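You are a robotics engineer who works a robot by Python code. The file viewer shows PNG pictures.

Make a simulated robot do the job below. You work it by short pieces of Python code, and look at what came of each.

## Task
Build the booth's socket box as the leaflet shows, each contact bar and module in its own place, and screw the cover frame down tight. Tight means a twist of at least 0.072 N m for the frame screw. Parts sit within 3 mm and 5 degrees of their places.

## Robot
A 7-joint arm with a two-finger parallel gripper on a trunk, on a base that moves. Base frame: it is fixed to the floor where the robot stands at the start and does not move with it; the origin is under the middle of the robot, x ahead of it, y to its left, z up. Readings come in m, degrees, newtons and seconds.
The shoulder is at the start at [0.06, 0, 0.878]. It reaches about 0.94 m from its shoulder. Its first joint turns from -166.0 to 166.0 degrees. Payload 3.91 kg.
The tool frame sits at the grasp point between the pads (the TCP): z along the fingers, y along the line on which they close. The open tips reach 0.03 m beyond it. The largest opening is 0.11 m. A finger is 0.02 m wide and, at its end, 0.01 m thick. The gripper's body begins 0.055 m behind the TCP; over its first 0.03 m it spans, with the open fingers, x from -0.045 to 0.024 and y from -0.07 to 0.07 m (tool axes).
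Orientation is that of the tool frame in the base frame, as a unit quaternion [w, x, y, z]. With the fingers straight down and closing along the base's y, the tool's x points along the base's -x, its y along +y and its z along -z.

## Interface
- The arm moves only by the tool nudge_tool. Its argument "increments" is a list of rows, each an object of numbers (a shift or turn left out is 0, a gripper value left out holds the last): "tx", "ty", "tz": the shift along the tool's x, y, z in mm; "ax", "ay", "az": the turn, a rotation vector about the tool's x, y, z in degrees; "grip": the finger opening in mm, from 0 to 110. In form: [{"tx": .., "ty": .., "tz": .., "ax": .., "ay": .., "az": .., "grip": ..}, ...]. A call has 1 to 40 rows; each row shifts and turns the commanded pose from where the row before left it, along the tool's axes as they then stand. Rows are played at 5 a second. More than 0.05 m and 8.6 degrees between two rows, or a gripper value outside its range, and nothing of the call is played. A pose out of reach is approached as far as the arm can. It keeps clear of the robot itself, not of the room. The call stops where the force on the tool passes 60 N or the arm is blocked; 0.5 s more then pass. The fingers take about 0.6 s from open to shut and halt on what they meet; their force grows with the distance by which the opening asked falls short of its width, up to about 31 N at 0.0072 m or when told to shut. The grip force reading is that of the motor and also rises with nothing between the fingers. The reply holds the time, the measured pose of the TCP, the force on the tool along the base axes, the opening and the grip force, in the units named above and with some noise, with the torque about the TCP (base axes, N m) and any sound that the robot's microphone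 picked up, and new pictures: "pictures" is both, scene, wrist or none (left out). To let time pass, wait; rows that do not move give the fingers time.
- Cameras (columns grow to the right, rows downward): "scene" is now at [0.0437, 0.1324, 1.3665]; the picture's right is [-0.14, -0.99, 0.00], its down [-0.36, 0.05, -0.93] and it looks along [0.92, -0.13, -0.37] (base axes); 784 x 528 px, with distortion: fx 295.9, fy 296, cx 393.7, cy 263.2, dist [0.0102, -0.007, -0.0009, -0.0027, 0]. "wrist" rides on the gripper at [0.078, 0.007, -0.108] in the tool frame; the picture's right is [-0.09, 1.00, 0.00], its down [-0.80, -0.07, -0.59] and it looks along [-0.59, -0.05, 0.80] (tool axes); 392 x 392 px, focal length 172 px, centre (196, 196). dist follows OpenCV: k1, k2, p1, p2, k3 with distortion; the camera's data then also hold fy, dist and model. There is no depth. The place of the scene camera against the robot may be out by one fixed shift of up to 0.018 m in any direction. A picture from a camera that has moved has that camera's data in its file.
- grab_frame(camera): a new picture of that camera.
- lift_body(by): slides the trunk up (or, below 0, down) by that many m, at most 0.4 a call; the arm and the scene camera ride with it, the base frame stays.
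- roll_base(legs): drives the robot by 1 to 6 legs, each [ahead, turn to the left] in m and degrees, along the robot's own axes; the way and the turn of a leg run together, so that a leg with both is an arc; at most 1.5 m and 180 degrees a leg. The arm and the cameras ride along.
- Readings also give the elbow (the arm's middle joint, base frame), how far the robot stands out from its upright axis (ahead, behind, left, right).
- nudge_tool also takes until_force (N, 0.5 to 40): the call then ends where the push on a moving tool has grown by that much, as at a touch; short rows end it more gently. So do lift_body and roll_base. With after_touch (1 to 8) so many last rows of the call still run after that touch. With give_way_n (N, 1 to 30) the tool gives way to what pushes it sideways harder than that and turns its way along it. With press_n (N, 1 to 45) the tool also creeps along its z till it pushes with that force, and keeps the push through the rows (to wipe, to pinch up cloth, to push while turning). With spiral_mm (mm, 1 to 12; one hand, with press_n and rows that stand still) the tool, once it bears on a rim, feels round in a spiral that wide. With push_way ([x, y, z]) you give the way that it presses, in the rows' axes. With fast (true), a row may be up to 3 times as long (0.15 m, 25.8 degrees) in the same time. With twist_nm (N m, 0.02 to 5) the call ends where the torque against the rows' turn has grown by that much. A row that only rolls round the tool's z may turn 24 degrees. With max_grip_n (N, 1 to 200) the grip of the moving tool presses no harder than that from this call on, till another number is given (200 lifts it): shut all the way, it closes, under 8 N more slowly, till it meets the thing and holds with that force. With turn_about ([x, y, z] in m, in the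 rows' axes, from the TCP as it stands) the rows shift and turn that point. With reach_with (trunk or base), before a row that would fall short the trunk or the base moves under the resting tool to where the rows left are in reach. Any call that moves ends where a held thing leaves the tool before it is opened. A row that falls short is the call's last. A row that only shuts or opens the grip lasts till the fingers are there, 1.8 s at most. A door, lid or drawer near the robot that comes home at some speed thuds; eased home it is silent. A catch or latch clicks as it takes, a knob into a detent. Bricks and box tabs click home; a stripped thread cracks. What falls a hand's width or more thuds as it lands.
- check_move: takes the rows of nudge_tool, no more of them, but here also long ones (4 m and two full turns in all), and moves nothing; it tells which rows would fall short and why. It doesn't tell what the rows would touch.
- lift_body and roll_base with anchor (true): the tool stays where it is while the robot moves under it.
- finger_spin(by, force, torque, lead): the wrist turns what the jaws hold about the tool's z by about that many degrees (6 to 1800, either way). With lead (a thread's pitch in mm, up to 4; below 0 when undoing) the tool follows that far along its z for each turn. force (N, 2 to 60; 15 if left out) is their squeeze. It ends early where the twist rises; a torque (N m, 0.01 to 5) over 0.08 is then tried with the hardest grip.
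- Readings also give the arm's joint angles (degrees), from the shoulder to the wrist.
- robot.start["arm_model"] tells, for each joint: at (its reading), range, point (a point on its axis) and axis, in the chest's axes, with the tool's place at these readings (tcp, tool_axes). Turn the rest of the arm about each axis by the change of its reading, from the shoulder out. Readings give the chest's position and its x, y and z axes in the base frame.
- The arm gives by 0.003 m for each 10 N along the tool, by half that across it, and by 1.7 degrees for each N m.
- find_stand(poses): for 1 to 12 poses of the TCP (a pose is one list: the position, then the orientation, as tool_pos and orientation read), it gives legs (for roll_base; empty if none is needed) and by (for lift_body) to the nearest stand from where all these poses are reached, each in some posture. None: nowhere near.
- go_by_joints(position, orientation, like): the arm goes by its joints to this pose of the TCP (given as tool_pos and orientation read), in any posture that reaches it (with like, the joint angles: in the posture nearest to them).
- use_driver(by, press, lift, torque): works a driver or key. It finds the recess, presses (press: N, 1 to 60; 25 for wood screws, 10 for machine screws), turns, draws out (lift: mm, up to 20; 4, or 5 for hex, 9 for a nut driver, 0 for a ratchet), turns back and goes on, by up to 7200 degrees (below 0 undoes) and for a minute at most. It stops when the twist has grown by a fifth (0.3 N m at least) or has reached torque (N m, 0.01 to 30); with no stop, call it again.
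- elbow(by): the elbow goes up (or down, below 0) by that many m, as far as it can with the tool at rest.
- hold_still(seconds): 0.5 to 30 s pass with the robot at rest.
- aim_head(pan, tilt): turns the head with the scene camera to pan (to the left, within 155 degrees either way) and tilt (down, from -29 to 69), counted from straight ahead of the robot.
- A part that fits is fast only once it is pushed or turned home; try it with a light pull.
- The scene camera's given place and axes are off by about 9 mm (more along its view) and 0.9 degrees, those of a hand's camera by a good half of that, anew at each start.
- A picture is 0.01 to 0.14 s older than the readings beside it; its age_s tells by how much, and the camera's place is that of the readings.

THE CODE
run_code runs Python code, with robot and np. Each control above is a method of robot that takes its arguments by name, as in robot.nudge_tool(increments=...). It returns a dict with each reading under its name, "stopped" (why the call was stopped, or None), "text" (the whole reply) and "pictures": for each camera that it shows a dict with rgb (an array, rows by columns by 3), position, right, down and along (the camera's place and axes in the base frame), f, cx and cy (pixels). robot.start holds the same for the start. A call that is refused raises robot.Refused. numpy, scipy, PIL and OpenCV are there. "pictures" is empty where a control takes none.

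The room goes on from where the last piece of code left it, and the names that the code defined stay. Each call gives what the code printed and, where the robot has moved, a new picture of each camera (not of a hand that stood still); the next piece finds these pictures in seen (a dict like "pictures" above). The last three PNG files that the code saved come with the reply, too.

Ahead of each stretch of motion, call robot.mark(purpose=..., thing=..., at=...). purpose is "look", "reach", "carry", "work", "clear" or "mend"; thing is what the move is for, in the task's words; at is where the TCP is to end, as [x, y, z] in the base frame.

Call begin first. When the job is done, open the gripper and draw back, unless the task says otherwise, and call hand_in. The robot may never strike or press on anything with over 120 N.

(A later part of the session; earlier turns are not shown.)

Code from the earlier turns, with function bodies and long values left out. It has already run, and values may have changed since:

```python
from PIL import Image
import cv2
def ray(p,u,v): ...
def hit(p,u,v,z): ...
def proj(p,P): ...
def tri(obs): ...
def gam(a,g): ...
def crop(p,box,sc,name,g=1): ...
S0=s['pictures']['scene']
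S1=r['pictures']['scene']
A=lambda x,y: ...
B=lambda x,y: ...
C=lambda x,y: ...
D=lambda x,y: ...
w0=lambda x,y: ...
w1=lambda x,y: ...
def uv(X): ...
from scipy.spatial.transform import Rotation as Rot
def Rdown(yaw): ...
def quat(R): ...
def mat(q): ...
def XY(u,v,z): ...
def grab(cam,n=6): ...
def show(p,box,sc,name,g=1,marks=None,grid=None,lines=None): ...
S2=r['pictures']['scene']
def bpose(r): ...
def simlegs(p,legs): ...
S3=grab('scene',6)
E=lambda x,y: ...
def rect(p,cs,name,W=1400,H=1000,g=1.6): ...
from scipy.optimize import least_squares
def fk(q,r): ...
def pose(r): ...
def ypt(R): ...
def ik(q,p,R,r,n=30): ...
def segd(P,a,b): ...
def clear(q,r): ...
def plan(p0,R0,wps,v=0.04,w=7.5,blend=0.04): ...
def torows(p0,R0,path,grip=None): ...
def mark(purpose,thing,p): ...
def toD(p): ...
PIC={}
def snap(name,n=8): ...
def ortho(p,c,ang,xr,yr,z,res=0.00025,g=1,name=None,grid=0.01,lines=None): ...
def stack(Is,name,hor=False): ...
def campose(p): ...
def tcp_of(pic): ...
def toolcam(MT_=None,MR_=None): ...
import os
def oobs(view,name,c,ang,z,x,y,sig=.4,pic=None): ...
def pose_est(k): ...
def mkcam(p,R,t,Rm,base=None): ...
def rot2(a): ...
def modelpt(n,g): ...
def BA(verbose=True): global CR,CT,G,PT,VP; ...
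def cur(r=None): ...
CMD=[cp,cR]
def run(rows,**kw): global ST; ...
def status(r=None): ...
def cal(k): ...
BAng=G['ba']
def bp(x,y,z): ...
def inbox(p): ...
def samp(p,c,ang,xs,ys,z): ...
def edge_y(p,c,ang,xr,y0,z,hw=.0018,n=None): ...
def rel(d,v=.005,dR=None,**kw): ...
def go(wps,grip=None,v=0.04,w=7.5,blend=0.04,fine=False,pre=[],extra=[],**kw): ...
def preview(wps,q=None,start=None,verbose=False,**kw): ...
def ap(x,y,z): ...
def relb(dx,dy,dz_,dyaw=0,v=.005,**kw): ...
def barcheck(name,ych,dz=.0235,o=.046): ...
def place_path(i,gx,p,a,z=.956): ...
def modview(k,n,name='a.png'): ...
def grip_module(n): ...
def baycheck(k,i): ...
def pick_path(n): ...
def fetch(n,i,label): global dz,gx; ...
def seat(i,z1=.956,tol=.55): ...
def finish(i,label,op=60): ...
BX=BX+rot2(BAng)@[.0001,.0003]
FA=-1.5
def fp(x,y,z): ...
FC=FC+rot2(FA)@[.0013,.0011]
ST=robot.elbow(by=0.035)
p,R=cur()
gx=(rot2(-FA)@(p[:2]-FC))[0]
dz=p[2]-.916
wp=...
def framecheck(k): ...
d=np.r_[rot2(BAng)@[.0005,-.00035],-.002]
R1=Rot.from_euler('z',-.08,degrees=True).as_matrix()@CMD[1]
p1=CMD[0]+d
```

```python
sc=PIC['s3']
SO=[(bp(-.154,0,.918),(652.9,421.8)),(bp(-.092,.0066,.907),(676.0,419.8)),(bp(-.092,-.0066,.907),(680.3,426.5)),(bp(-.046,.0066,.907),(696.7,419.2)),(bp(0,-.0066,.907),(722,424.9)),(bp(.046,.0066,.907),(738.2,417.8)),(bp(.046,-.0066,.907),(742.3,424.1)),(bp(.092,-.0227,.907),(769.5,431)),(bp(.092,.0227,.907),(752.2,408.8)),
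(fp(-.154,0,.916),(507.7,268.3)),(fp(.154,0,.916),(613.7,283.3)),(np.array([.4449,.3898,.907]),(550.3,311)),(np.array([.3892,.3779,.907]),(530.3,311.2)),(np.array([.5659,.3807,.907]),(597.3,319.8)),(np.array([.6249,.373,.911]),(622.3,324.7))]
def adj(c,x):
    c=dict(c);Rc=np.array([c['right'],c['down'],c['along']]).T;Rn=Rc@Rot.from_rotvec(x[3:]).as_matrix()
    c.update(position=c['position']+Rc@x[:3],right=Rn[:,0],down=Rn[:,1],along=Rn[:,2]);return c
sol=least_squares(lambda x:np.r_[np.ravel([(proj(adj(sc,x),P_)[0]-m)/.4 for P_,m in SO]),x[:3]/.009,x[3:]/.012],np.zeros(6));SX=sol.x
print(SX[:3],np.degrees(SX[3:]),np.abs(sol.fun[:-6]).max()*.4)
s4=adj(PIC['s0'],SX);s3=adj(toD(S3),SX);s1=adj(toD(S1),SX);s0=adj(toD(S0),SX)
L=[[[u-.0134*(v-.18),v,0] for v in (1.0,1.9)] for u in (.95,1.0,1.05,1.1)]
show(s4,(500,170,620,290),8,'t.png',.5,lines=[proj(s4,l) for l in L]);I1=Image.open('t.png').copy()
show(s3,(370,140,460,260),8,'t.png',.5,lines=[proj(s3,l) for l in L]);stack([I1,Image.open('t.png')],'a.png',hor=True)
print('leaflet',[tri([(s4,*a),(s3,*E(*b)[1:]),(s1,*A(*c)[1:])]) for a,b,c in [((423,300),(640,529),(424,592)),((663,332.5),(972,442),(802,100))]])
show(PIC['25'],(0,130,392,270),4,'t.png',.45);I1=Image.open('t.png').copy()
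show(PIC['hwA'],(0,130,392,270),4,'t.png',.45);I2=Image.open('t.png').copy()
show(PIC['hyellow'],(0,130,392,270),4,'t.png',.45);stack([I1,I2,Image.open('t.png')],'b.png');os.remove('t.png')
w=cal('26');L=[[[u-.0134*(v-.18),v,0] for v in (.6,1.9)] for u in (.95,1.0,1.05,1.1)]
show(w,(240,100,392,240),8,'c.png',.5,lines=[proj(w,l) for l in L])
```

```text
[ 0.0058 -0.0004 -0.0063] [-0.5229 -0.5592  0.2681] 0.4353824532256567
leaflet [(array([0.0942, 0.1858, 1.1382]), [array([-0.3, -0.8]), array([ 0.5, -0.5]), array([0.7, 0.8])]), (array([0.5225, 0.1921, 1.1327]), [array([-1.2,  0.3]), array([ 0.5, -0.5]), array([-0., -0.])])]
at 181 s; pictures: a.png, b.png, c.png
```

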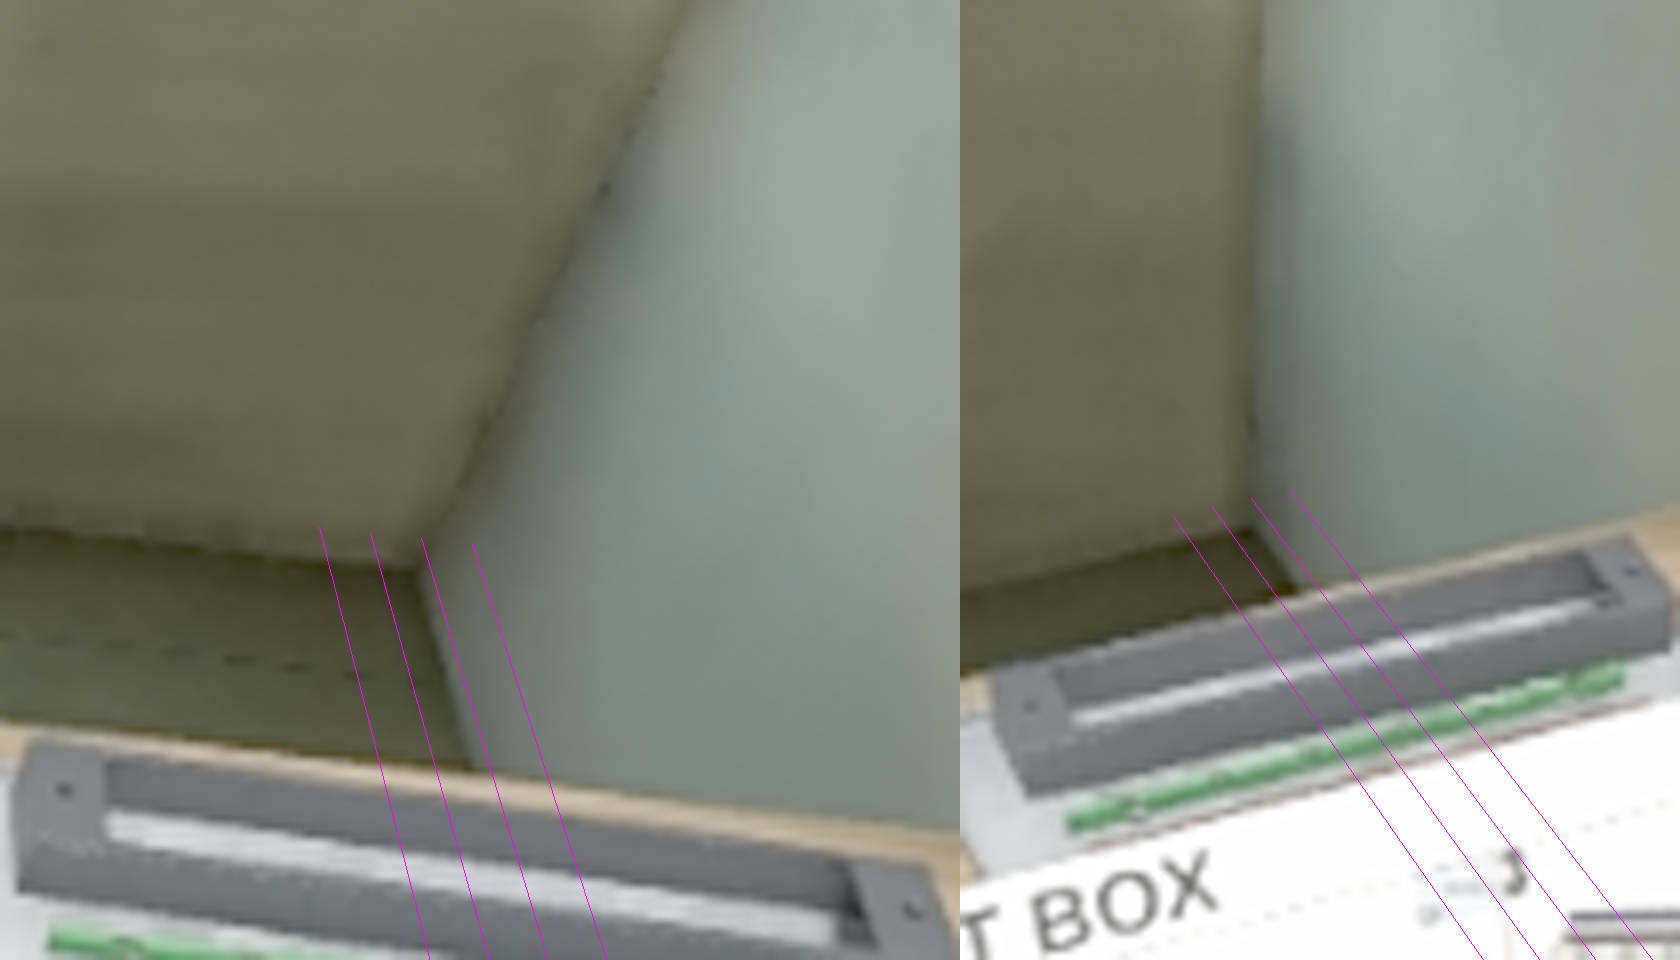

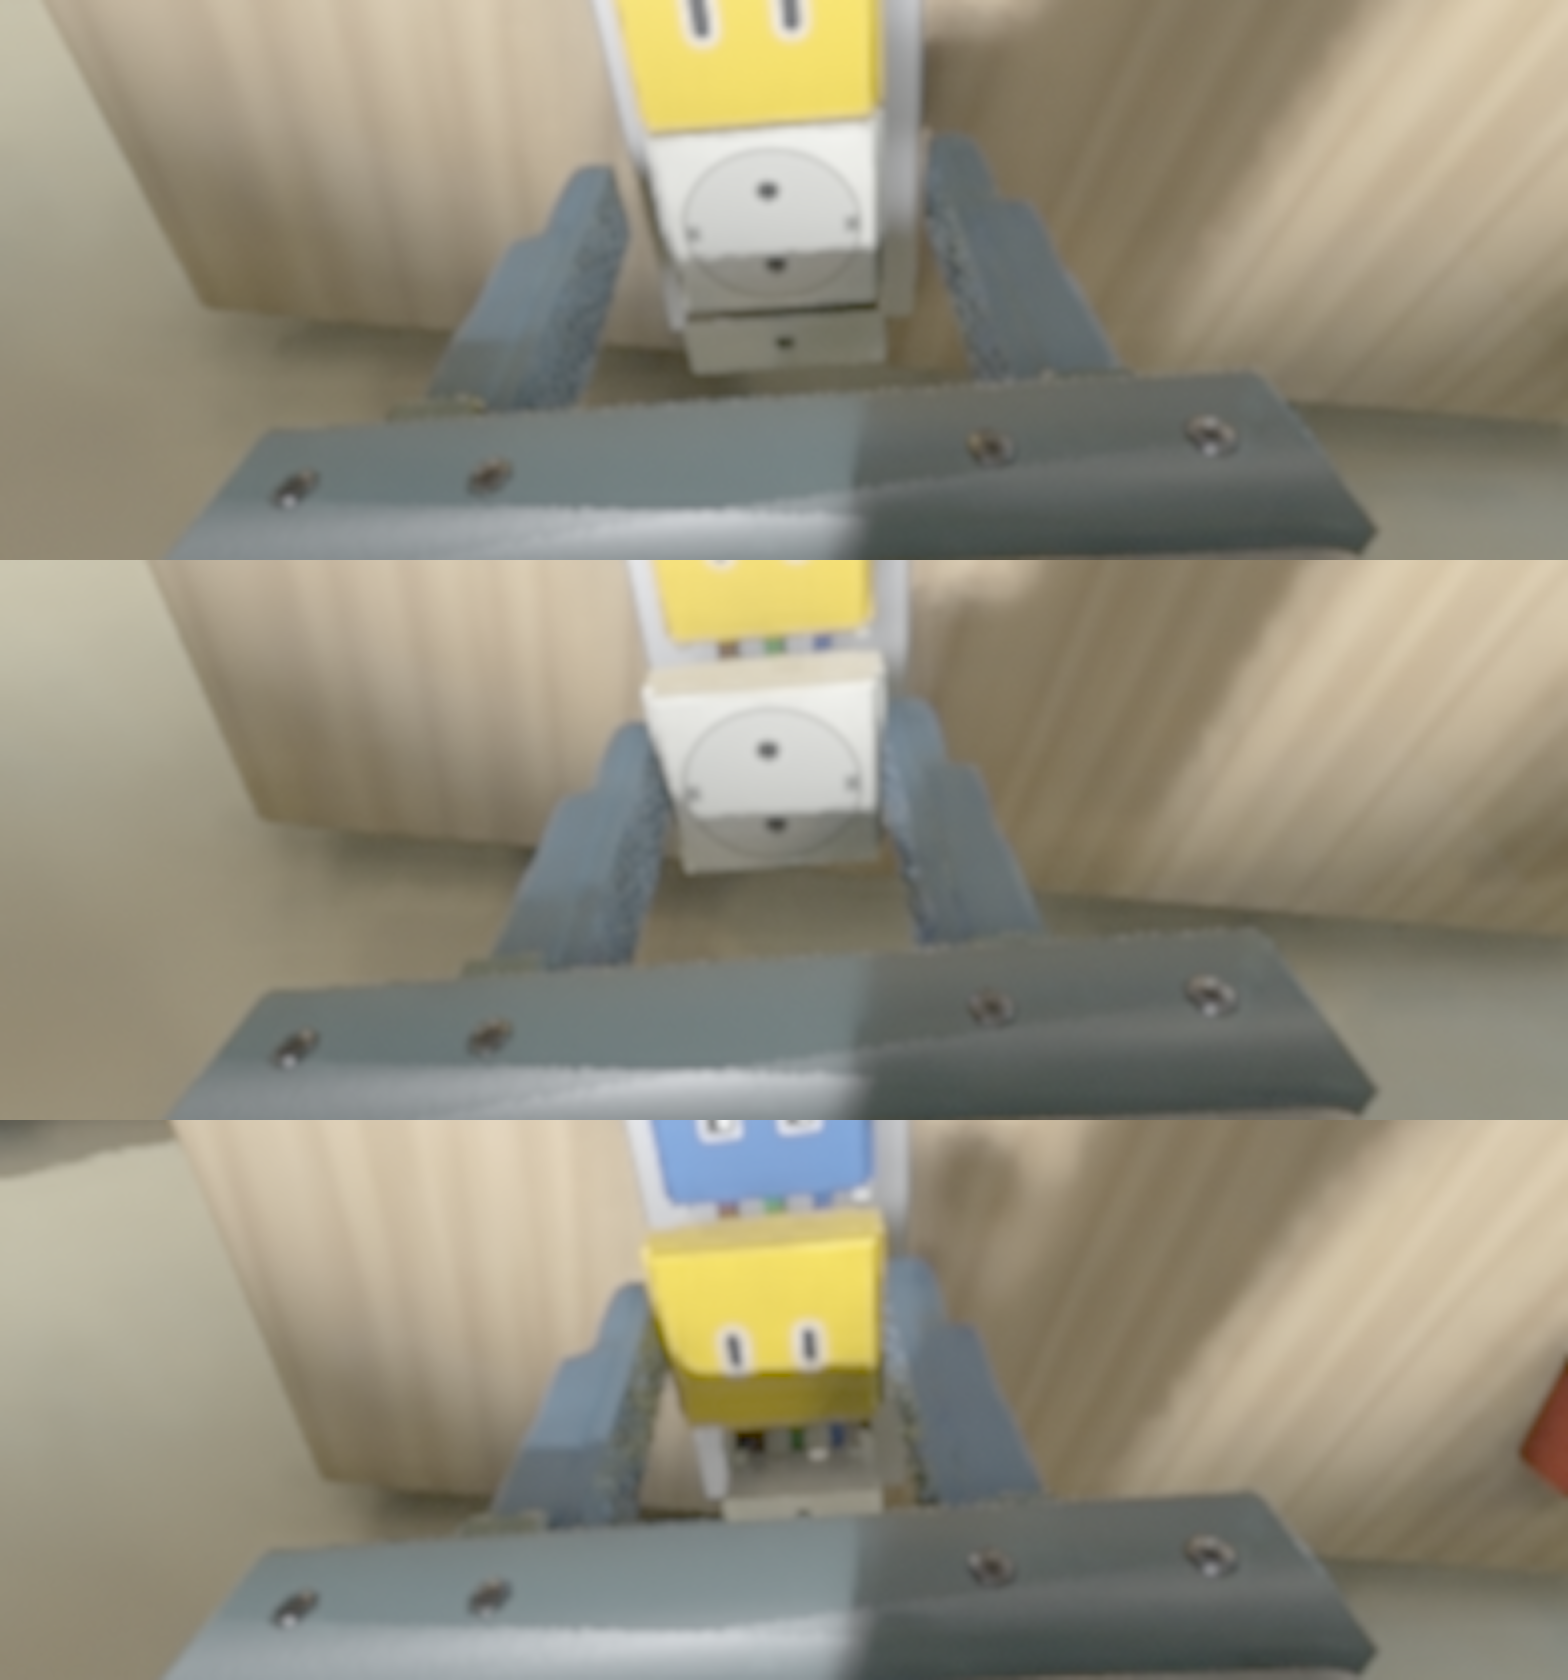

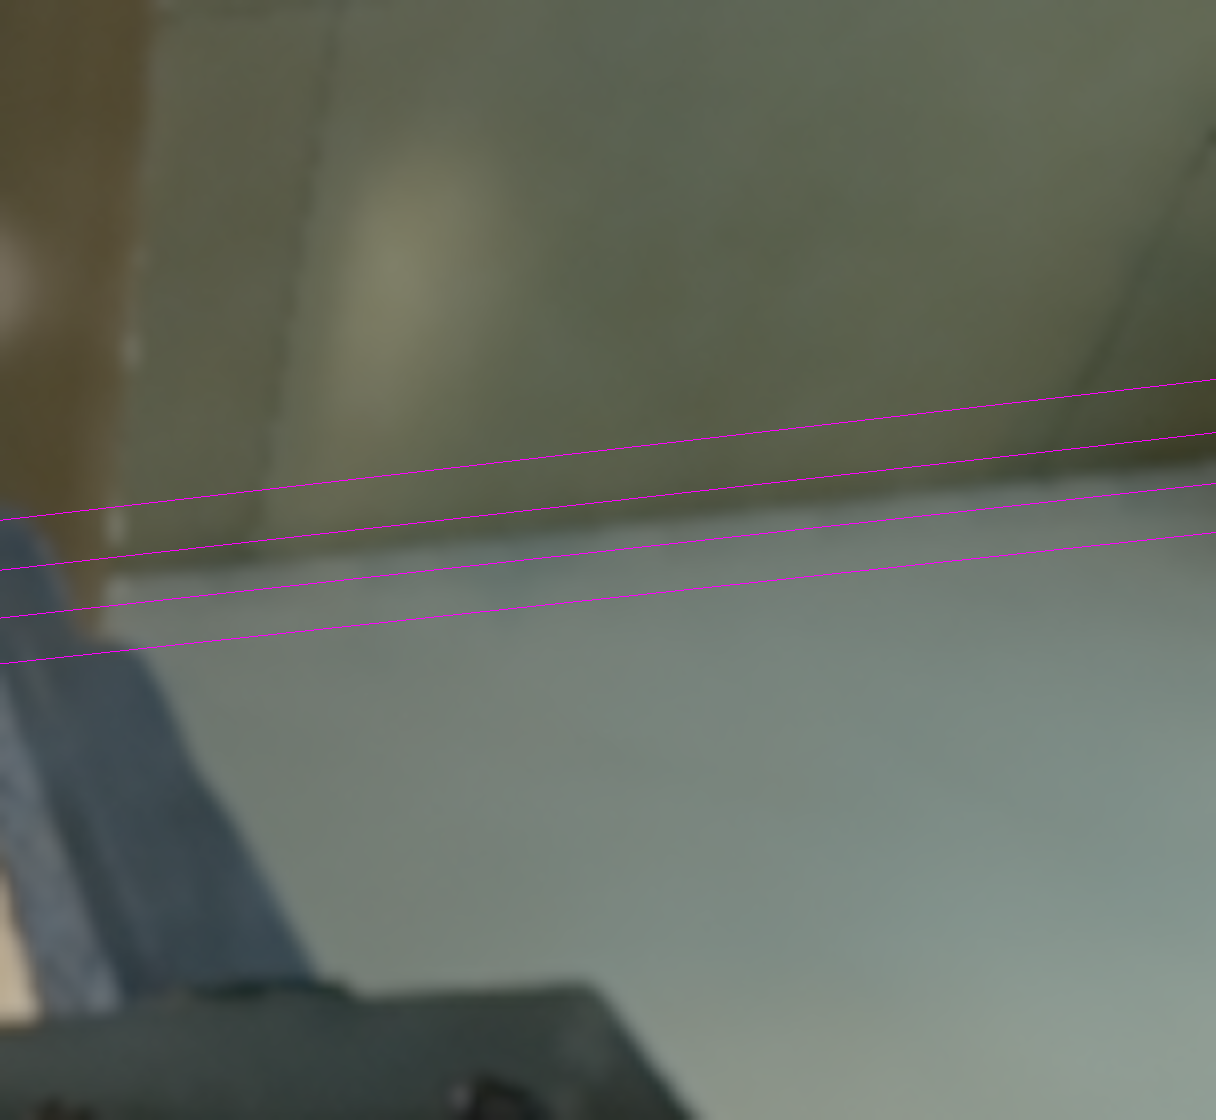

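```python
s2=adj(toD(S2),SX)
print('bench leg',tri([(s3,*E(421,866)[1:]),(s4,579/2,751/2),(s2,983/2,735/2)]))
print('table foot',tri([(s3,*E(180,879)[1:]),(s4,441/2,664/2),(s2,1022/2,657/2)]))
for z in (0,.05,.1,.15):
    print(z,[hit(cal('26'),u,v,z)[:2] for u,v in [(255,171.8),(320,165.2),(390,157.8)]],[hit(cal('0'),u,v,z)[:2] for u,v in [(171,212),(174.5,229)]],[hit(s4,u,v,z)[:2] for u,v in [(551.8,241),(558.5,265)]])
w=cal('0');L=[[[u,v,0] for v in (1.1,1.9)] for u in (.95,1.0,1.05)]
show(w,(140,195,220,240),14,'a.png',.6,lines=[proj(w,l) for l in L],grid=10)
```

```text
bench leg (array([-0.5549,  0.3722,  0.1146]), [array([ 0.6, -0.8]), array([-0.1, -0.7]), array([-1.1,  0.2])])
table foot (array([-0.6177,  0.2599,  0.6803]), [array([  6.6, -16.7]), array([-3.2,  1.2]), array([-11.4,   2.2])])
0 [array([1.0124, 0.8964]), array([1.0119, 1.3472]), array([1.009 , 1.8085])] [array([0.9758, 1.3926]), array([0.9793, 1.7019])] [array([1.0142, 1.846 ]), array([1.0152, 1.5704])]
0.05 [array([0.9831, 0.88  ]), array([0.9826, 1.3102]), array([0.9799, 1.7504])] [array([0.9626, 1.3487]), array([0.966 , 1.6485])] [array([0.9859, 1.783 ]), array([0.9869, 1.5159])]
0.1 [array([0.9538, 0.8635]), array([0.9533, 1.2732]), array([0.9507, 1.6924])] [array([0.9494, 1.3049]), array([0.9527, 1.5951])] [array([0.9576, 1.7199]), array([0.9586, 1.4614])]
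0.15 [array([0.9245, 0.8471]), array([0.924 , 1.2362]), array([0.9215, 1.6343])] [array([0.9362, 1.2611]), array([0.9394, 1.5416])] [array([0.9294, 1.6568]), array([0.9303, 1.407 ])]
at 181 s; pictures: a.png
```

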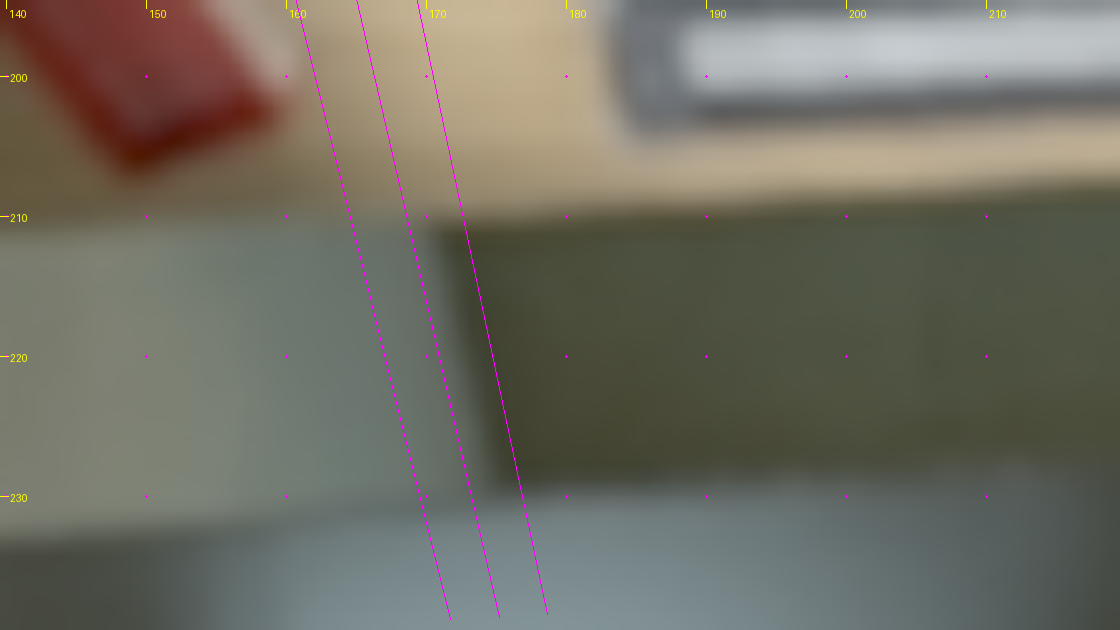

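```python
mark('carry','socket box, away from the wall',CMD[0]+[-.04,-.01,0])
relb(-10,0,0,0,v=.002,until_force=9)
framecheck('30')
```

```text
t 182.5 p [0.7118 0.1451 0.937 ] ypt [11.71  0.41  0.21] F [ 3.5  0.4 -2.6] T [ 0.01 -0.02 -0.01] w 0.0576 30.9 stop stopped in row 6: the force on the tool changed by as much as was asked; the commanded pose now lies on the row's line, as far along as the tool got
   q [48.3, 43.7, -13.5, 102.1, 15.9, 35.5, 7.8] chest 1.1543 clear [0.26  0.165 0.196 0.119] cmd err [6.2 1.7 0.7] [0.02 0.41 0.21]
    {'stopped in row 6': "the force on the tool changed by as much as was asked; the commanded pose now lies on the row's line, as far along as the tool got"}
err [ -1.4177   0.5444 921.9919]
at 183 s; pictures: scene, wrist, a.png
```

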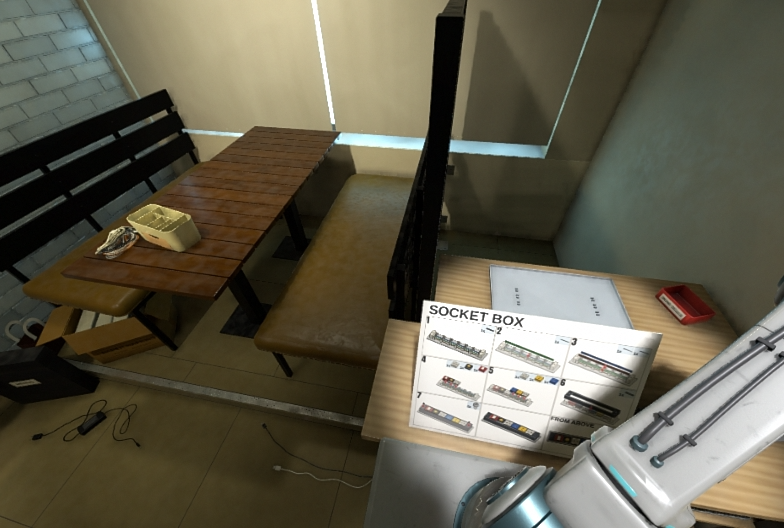

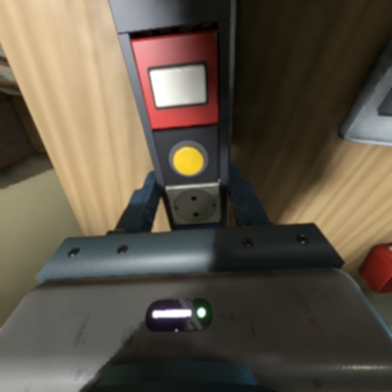

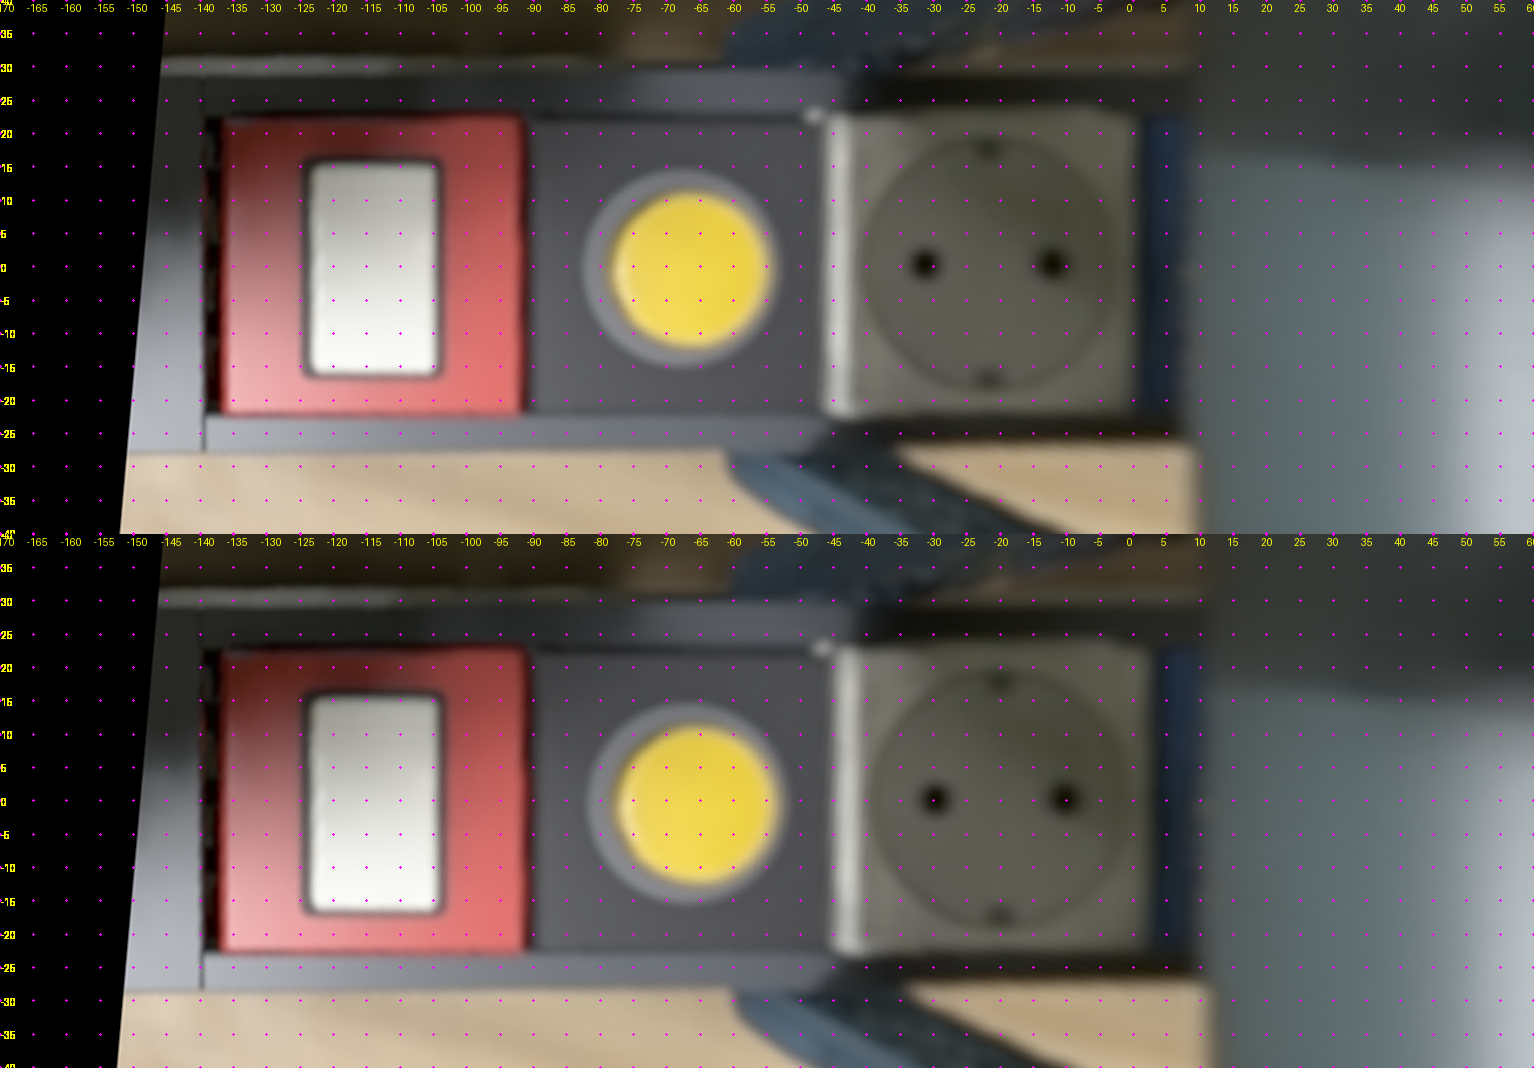

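```python
CMD[0][:2]=cur()[0][:2]+[-.0002,.0003]
relb(2,0,0,0,v=.002)
y0_=inbox(cur()[0])[1]
relb(0,9,0,0,v=.002,until_force=18)
framecheck('31');print(inbox(cur()[0])[1]-y0_)
```

```text
t 183.4 p [0.713  0.1451 0.9368] ypt [11.67  0.25  0.08] F [-1.5 -0.2 -0.5] T [-0.04 -0.04 -0.03] w 0.0577 30.9 stop None
   q [48.4, 44.0, -13.5, 101.5, 15.9, 36.1, 7.8] chest 1.1543 clear [0.259 0.165 0.198 0.12 ] cmd err [-0.5 -0.8 -0.2] [-0.01  0.25  0.08]
t 185.0 p [0.7129 0.1469 0.9366] ypt [11.34  0.18 -0.42] F [  5.5 -13.3   1.9] T [-0.36  0.09  0.14] w 0.0576 31.2 stop None
   q [47.6, 44.3, -14.0, 101.0, 15.6, 36.7, 8.8] chest 1.154 clear [0.258 0.163 0.197 0.12 ] cmd err [ 1.2 -7.8 -0.4] [-0.34  0.18 -0.42]
err [  0.0693   2.0428 921.6335]
0.0018233529669707308
at 185 s; pictures: scene, wrist, a.png
```

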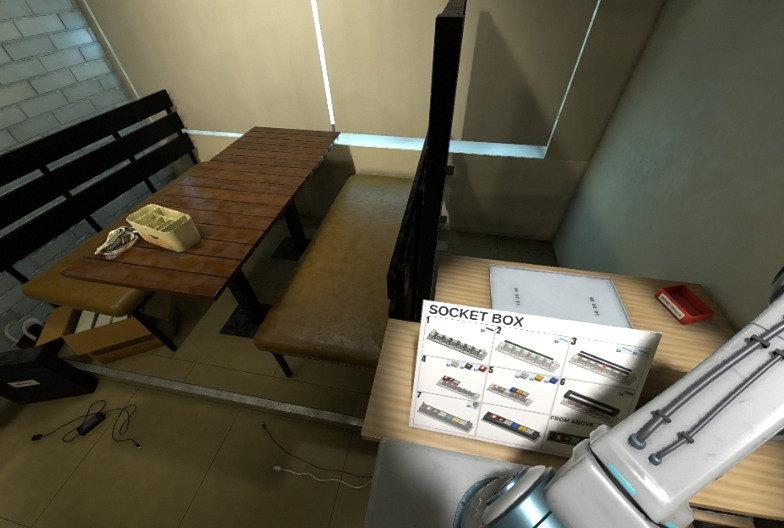

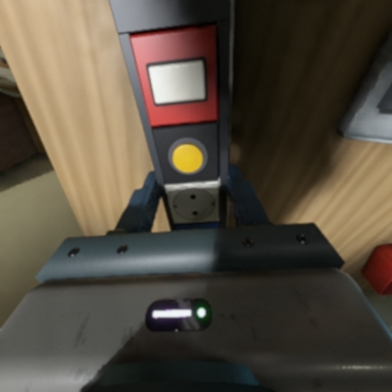

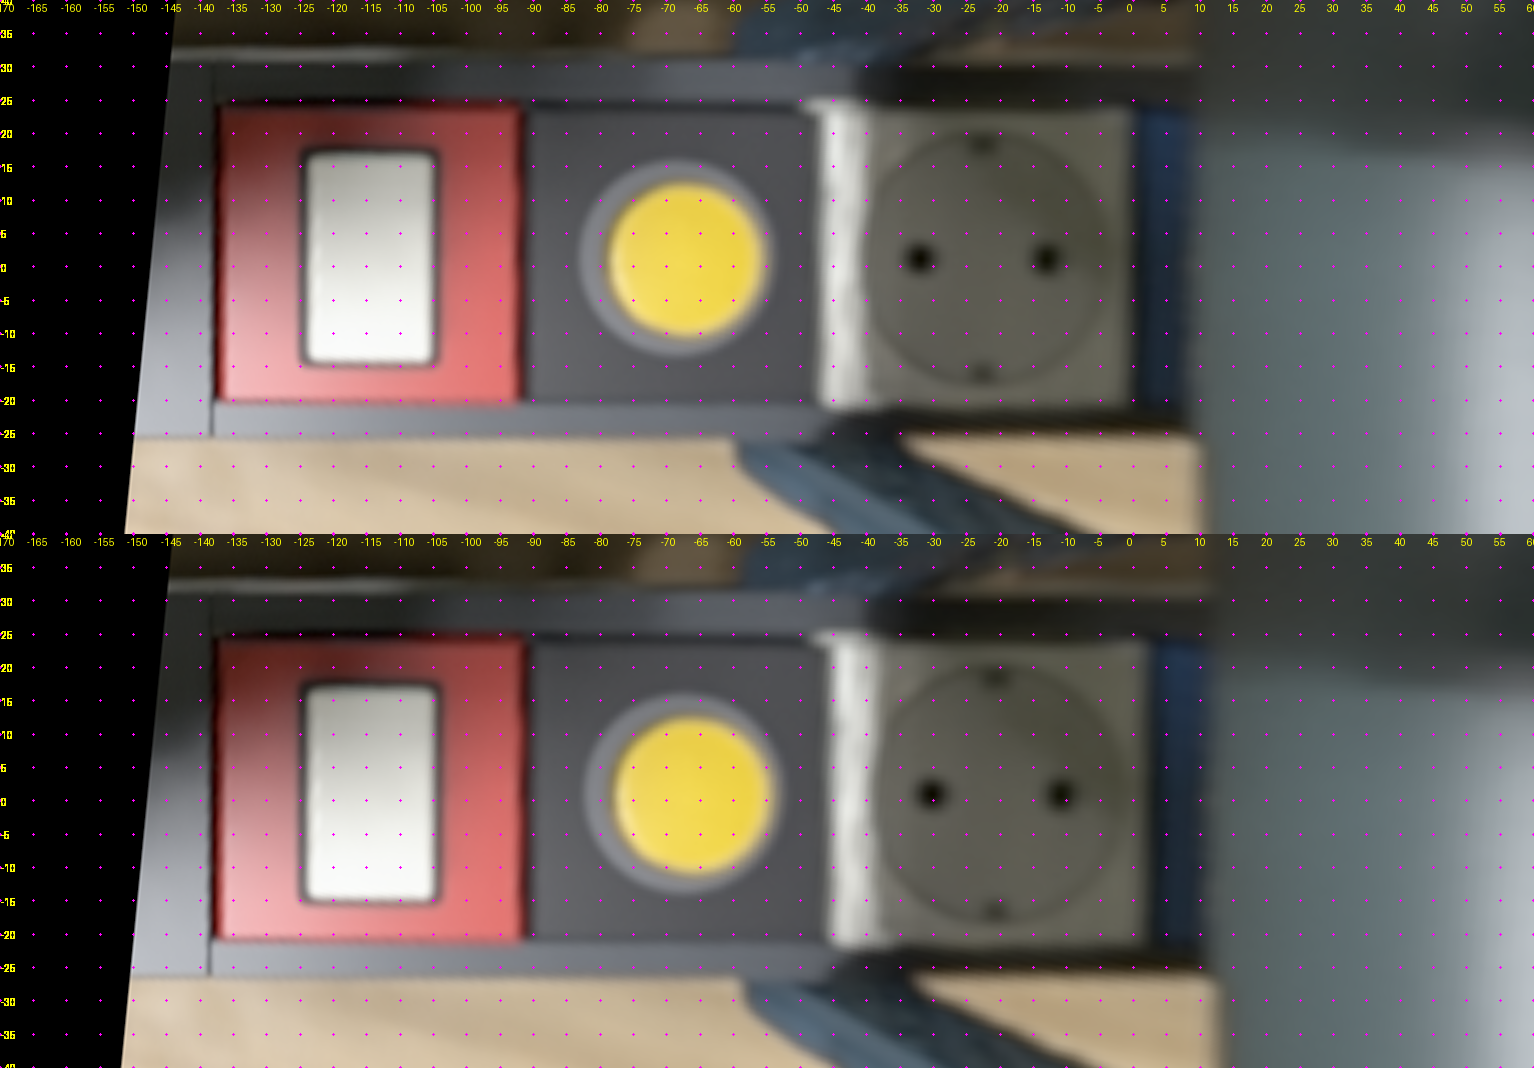

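```python
def woodshift(k0,k1,xr=(-.14,-.02),yr=(-.13,-.05)):
    a=[ortho(cal(k),BX,BAng,xr,yr,.88,res=.0002,grid=None)[1].mean(2) for k in (k0,k1)]
    a=[np.log(x+5).astype(np.float32) for x in a];a=[cv2.GaussianBlur(x,(0,0),2)-cv2.GaussianBlur(x,(0,0),15) for x in a]
    m=cv2.matchTemplate(a[1],a[0][30:-30,30:-30],cv2.TM_CCOEFF_NORMED);j,i=np.unravel_index(m.argmax(),m.shape)
    return (i-30)*.2,-(j-30)*.2,m.max()
for k in ('29','30','31'):
    print(k,woodshift('29',k),'plate edge',edge_y(cal(k),BX,BAng,[(-.145,-.13),(-.13,-.11),(-.09,-.07)],.0378,.887,hw=.0022))
stack([ortho(cal(k),BX,BAng,(-.16,.04),(.015,.06),.887,res=.00015,g=.5,grid=.005)[0] for k in ('29','30','31')],'a.png')
```

```text
29 (np.float64(0.0), np.float64(0.0), np.float32(0.99999994)) plate edge [37.2267 37.1335 37.2026]
30 (np.float64(-2.0), np.float64(1.0), np.float32(0.9848615)) plate edge [37.9785 38.2031 38.2723]
31 (np.float64(-0.4), np.float64(0.6000000000000001), np.float32(0.9923083)) plate edge [38.0996 37.9105 38.7126]
at 185 s; pictures: a.png
```

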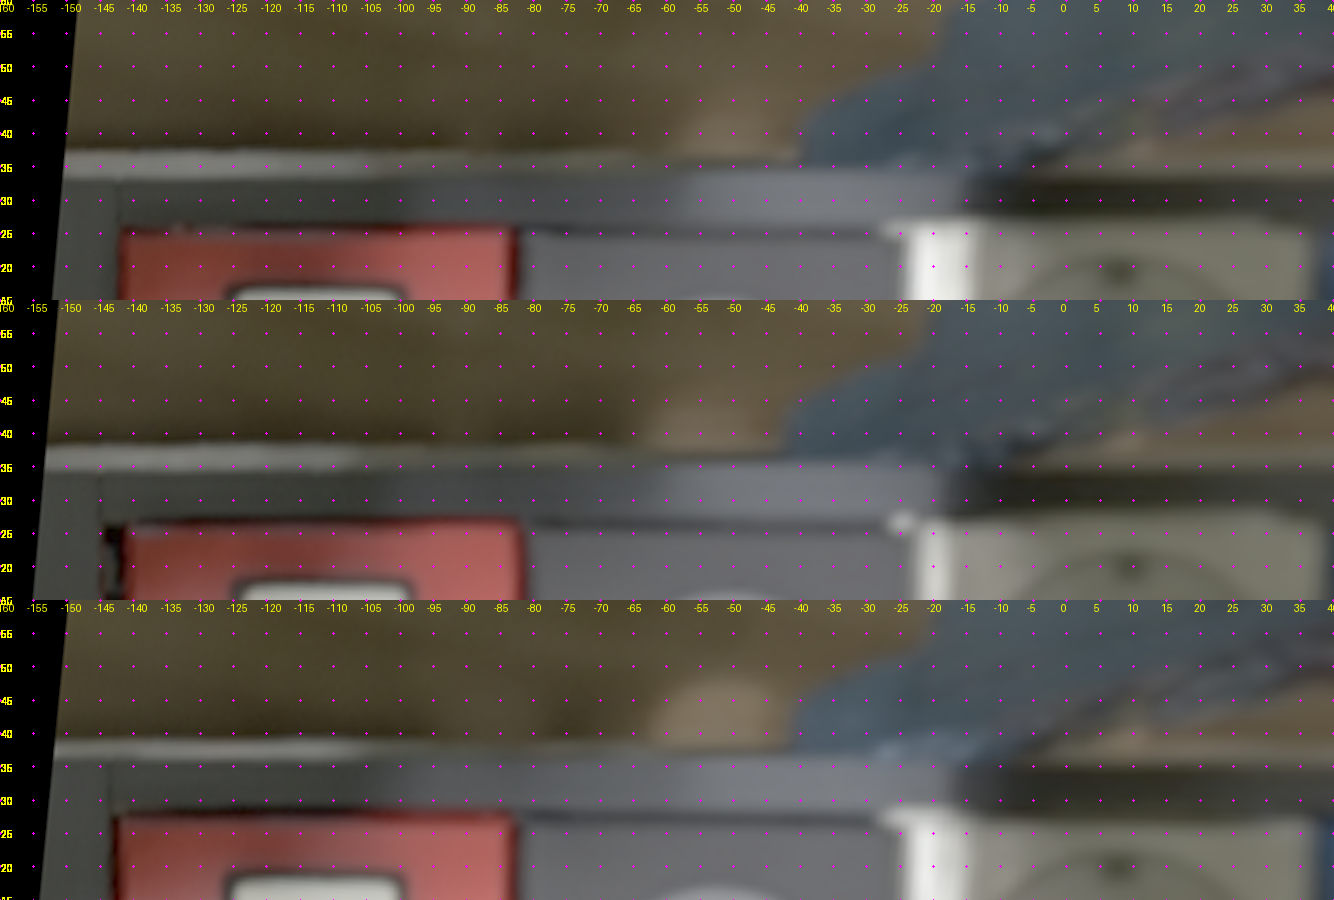

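```python
relb(0,6.5,0,0,v=.0025,until_force=12)
framecheck('32')
k='32';print(k,woodshift('29',k),'plate edge',edge_y(cal(k),BX,BAng,[(-.145,-.13),(-.13,-.11),(-.09,-.07)],.039,.887,hw=.0022))
stack([ortho(cal(k),BX,BAng,(-.16,.04),(.015,.06),.887,res=.00015,g=.5,grid=.005)[0] for k in ('29','31','32')],'a.png')
```

```text
t 186.6 p [0.7115 0.1508 0.936 ] ypt [10.48  0.07 -0.12] F [ 1.5 -1.3 -1.3] T [-0.04 -0.08 -0.33] w 0.0576 31.6 stop stopped in row 5: the force on the tool changed by as much as was asked; the commanded pose now lies on the row's line, as far along as the tool got
   q [47.5, 44.4, -14.0, 100.9, 16.1, 36.7, 9.6] chest 1.1547 clear [0.257 0.161 0.196 0.118] cmd err [  1.1 -10.2  -1. ] [-1.2   0.07 -0.12]
    {'stopped in row 5': "the force on the tool changed by as much as was asked; the commanded pose now lies on the row's line, as far along as the tool got"}
err [ -0.5473   6.1701 920.9698]
32 (np.float64(4.800000000000001), np.float64(-0.8), np.float32(0.9532519)) plate edge [41.0049 40.9788 40.2247]
at 187 s; pictures: scene, wrist, a.png
```

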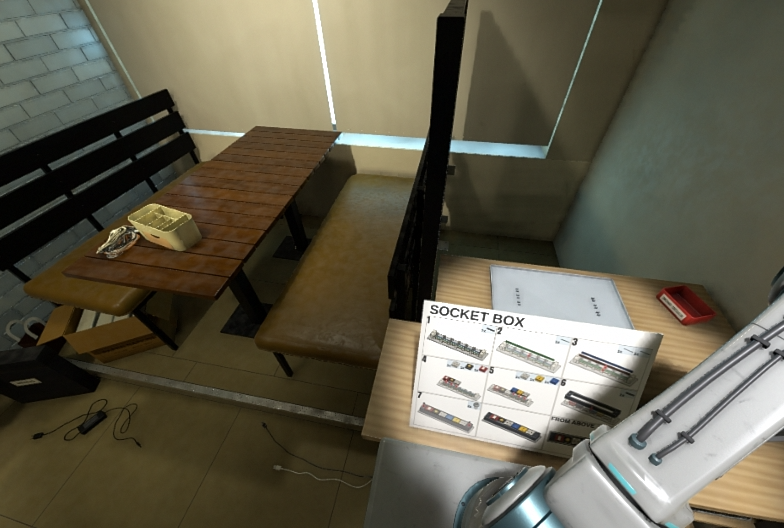

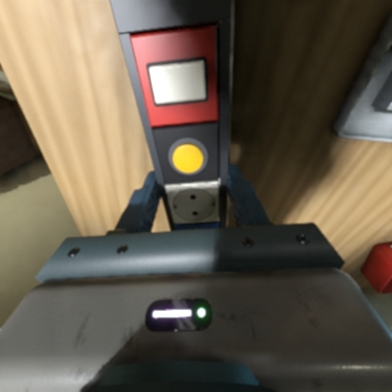

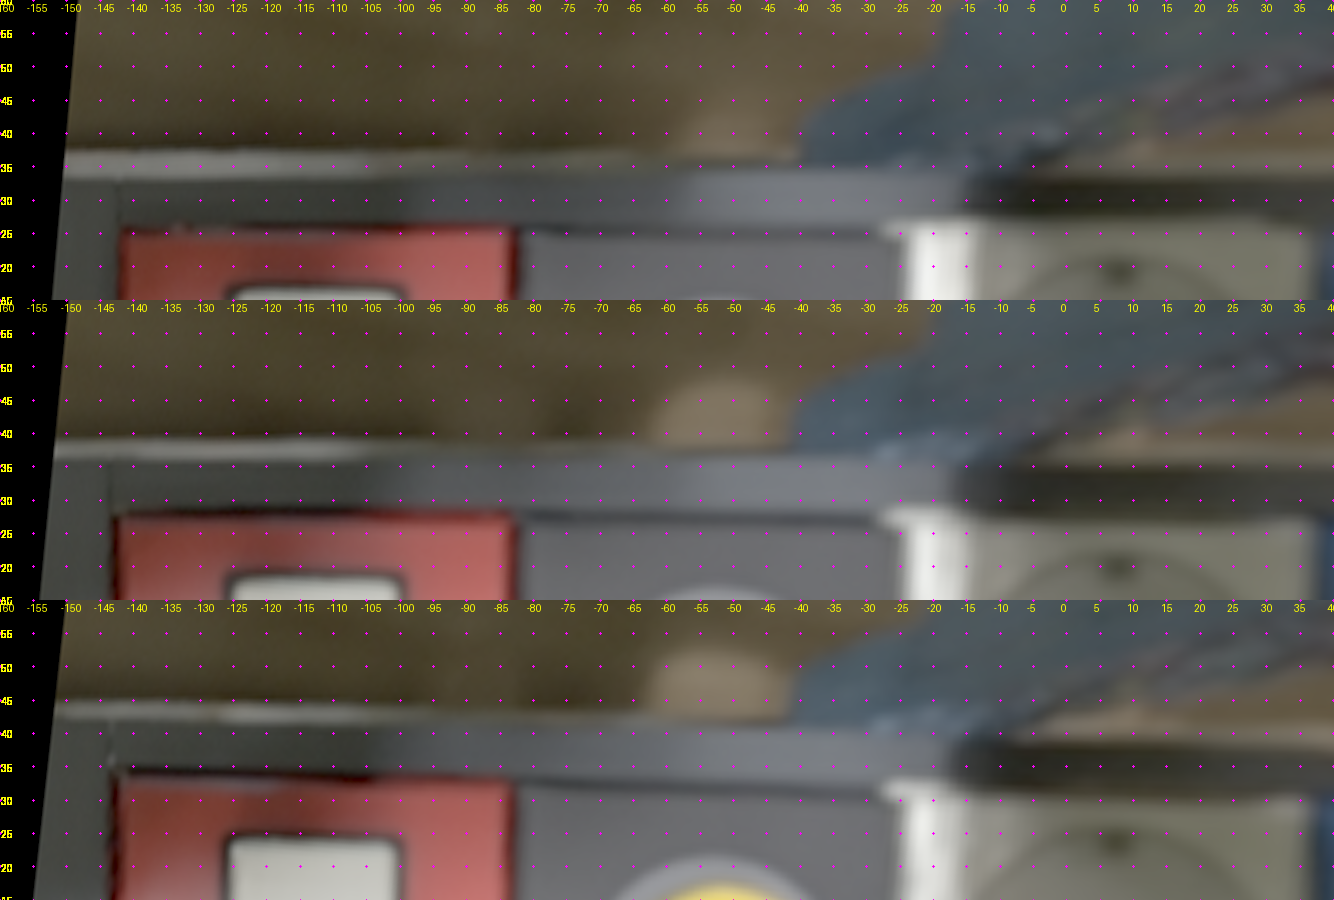

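```python
BX0=np.array([.7535,.1532]);BA0=11.65
mark('clear','cover frame',cur()[0])
run([{'grip':92},{}])
p,R=cur();CMD[0]=p.copy();CMD[1]=R.copy()
snap('33');w=cal('33')
BAng=10.5;BX=p[:2]+rot2(BAng)@[.041,0]
stack([ortho(w,BX,BAng,(-.17,.06),(-.05,.05),z,res=.00015,g=.7,grid=.005)[0] for z in (.924,.8875)],'a.png')
```

```text
t 187.6 p [0.7113 0.1508 0.9361] ypt [11.33  0.02 -0.13] F [ 0.1 -0.2 -0.2] T [ 0.01 -0.01 -0.01] w 0.0916 0.0 stop None
   q [47.6, 44.3, -13.7, 100.9, 15.9, 36.7, 8.9] chest 1.1547 clear [0.258 0.161 0.196 0.118] cmd err [  0.9 -10.2   0.1] [-0.35  0.02 -0.13]
    {'mean force': [0.09, -0.13, -0.25]}
at 188 s; pictures: scene, wrist, a.png
```

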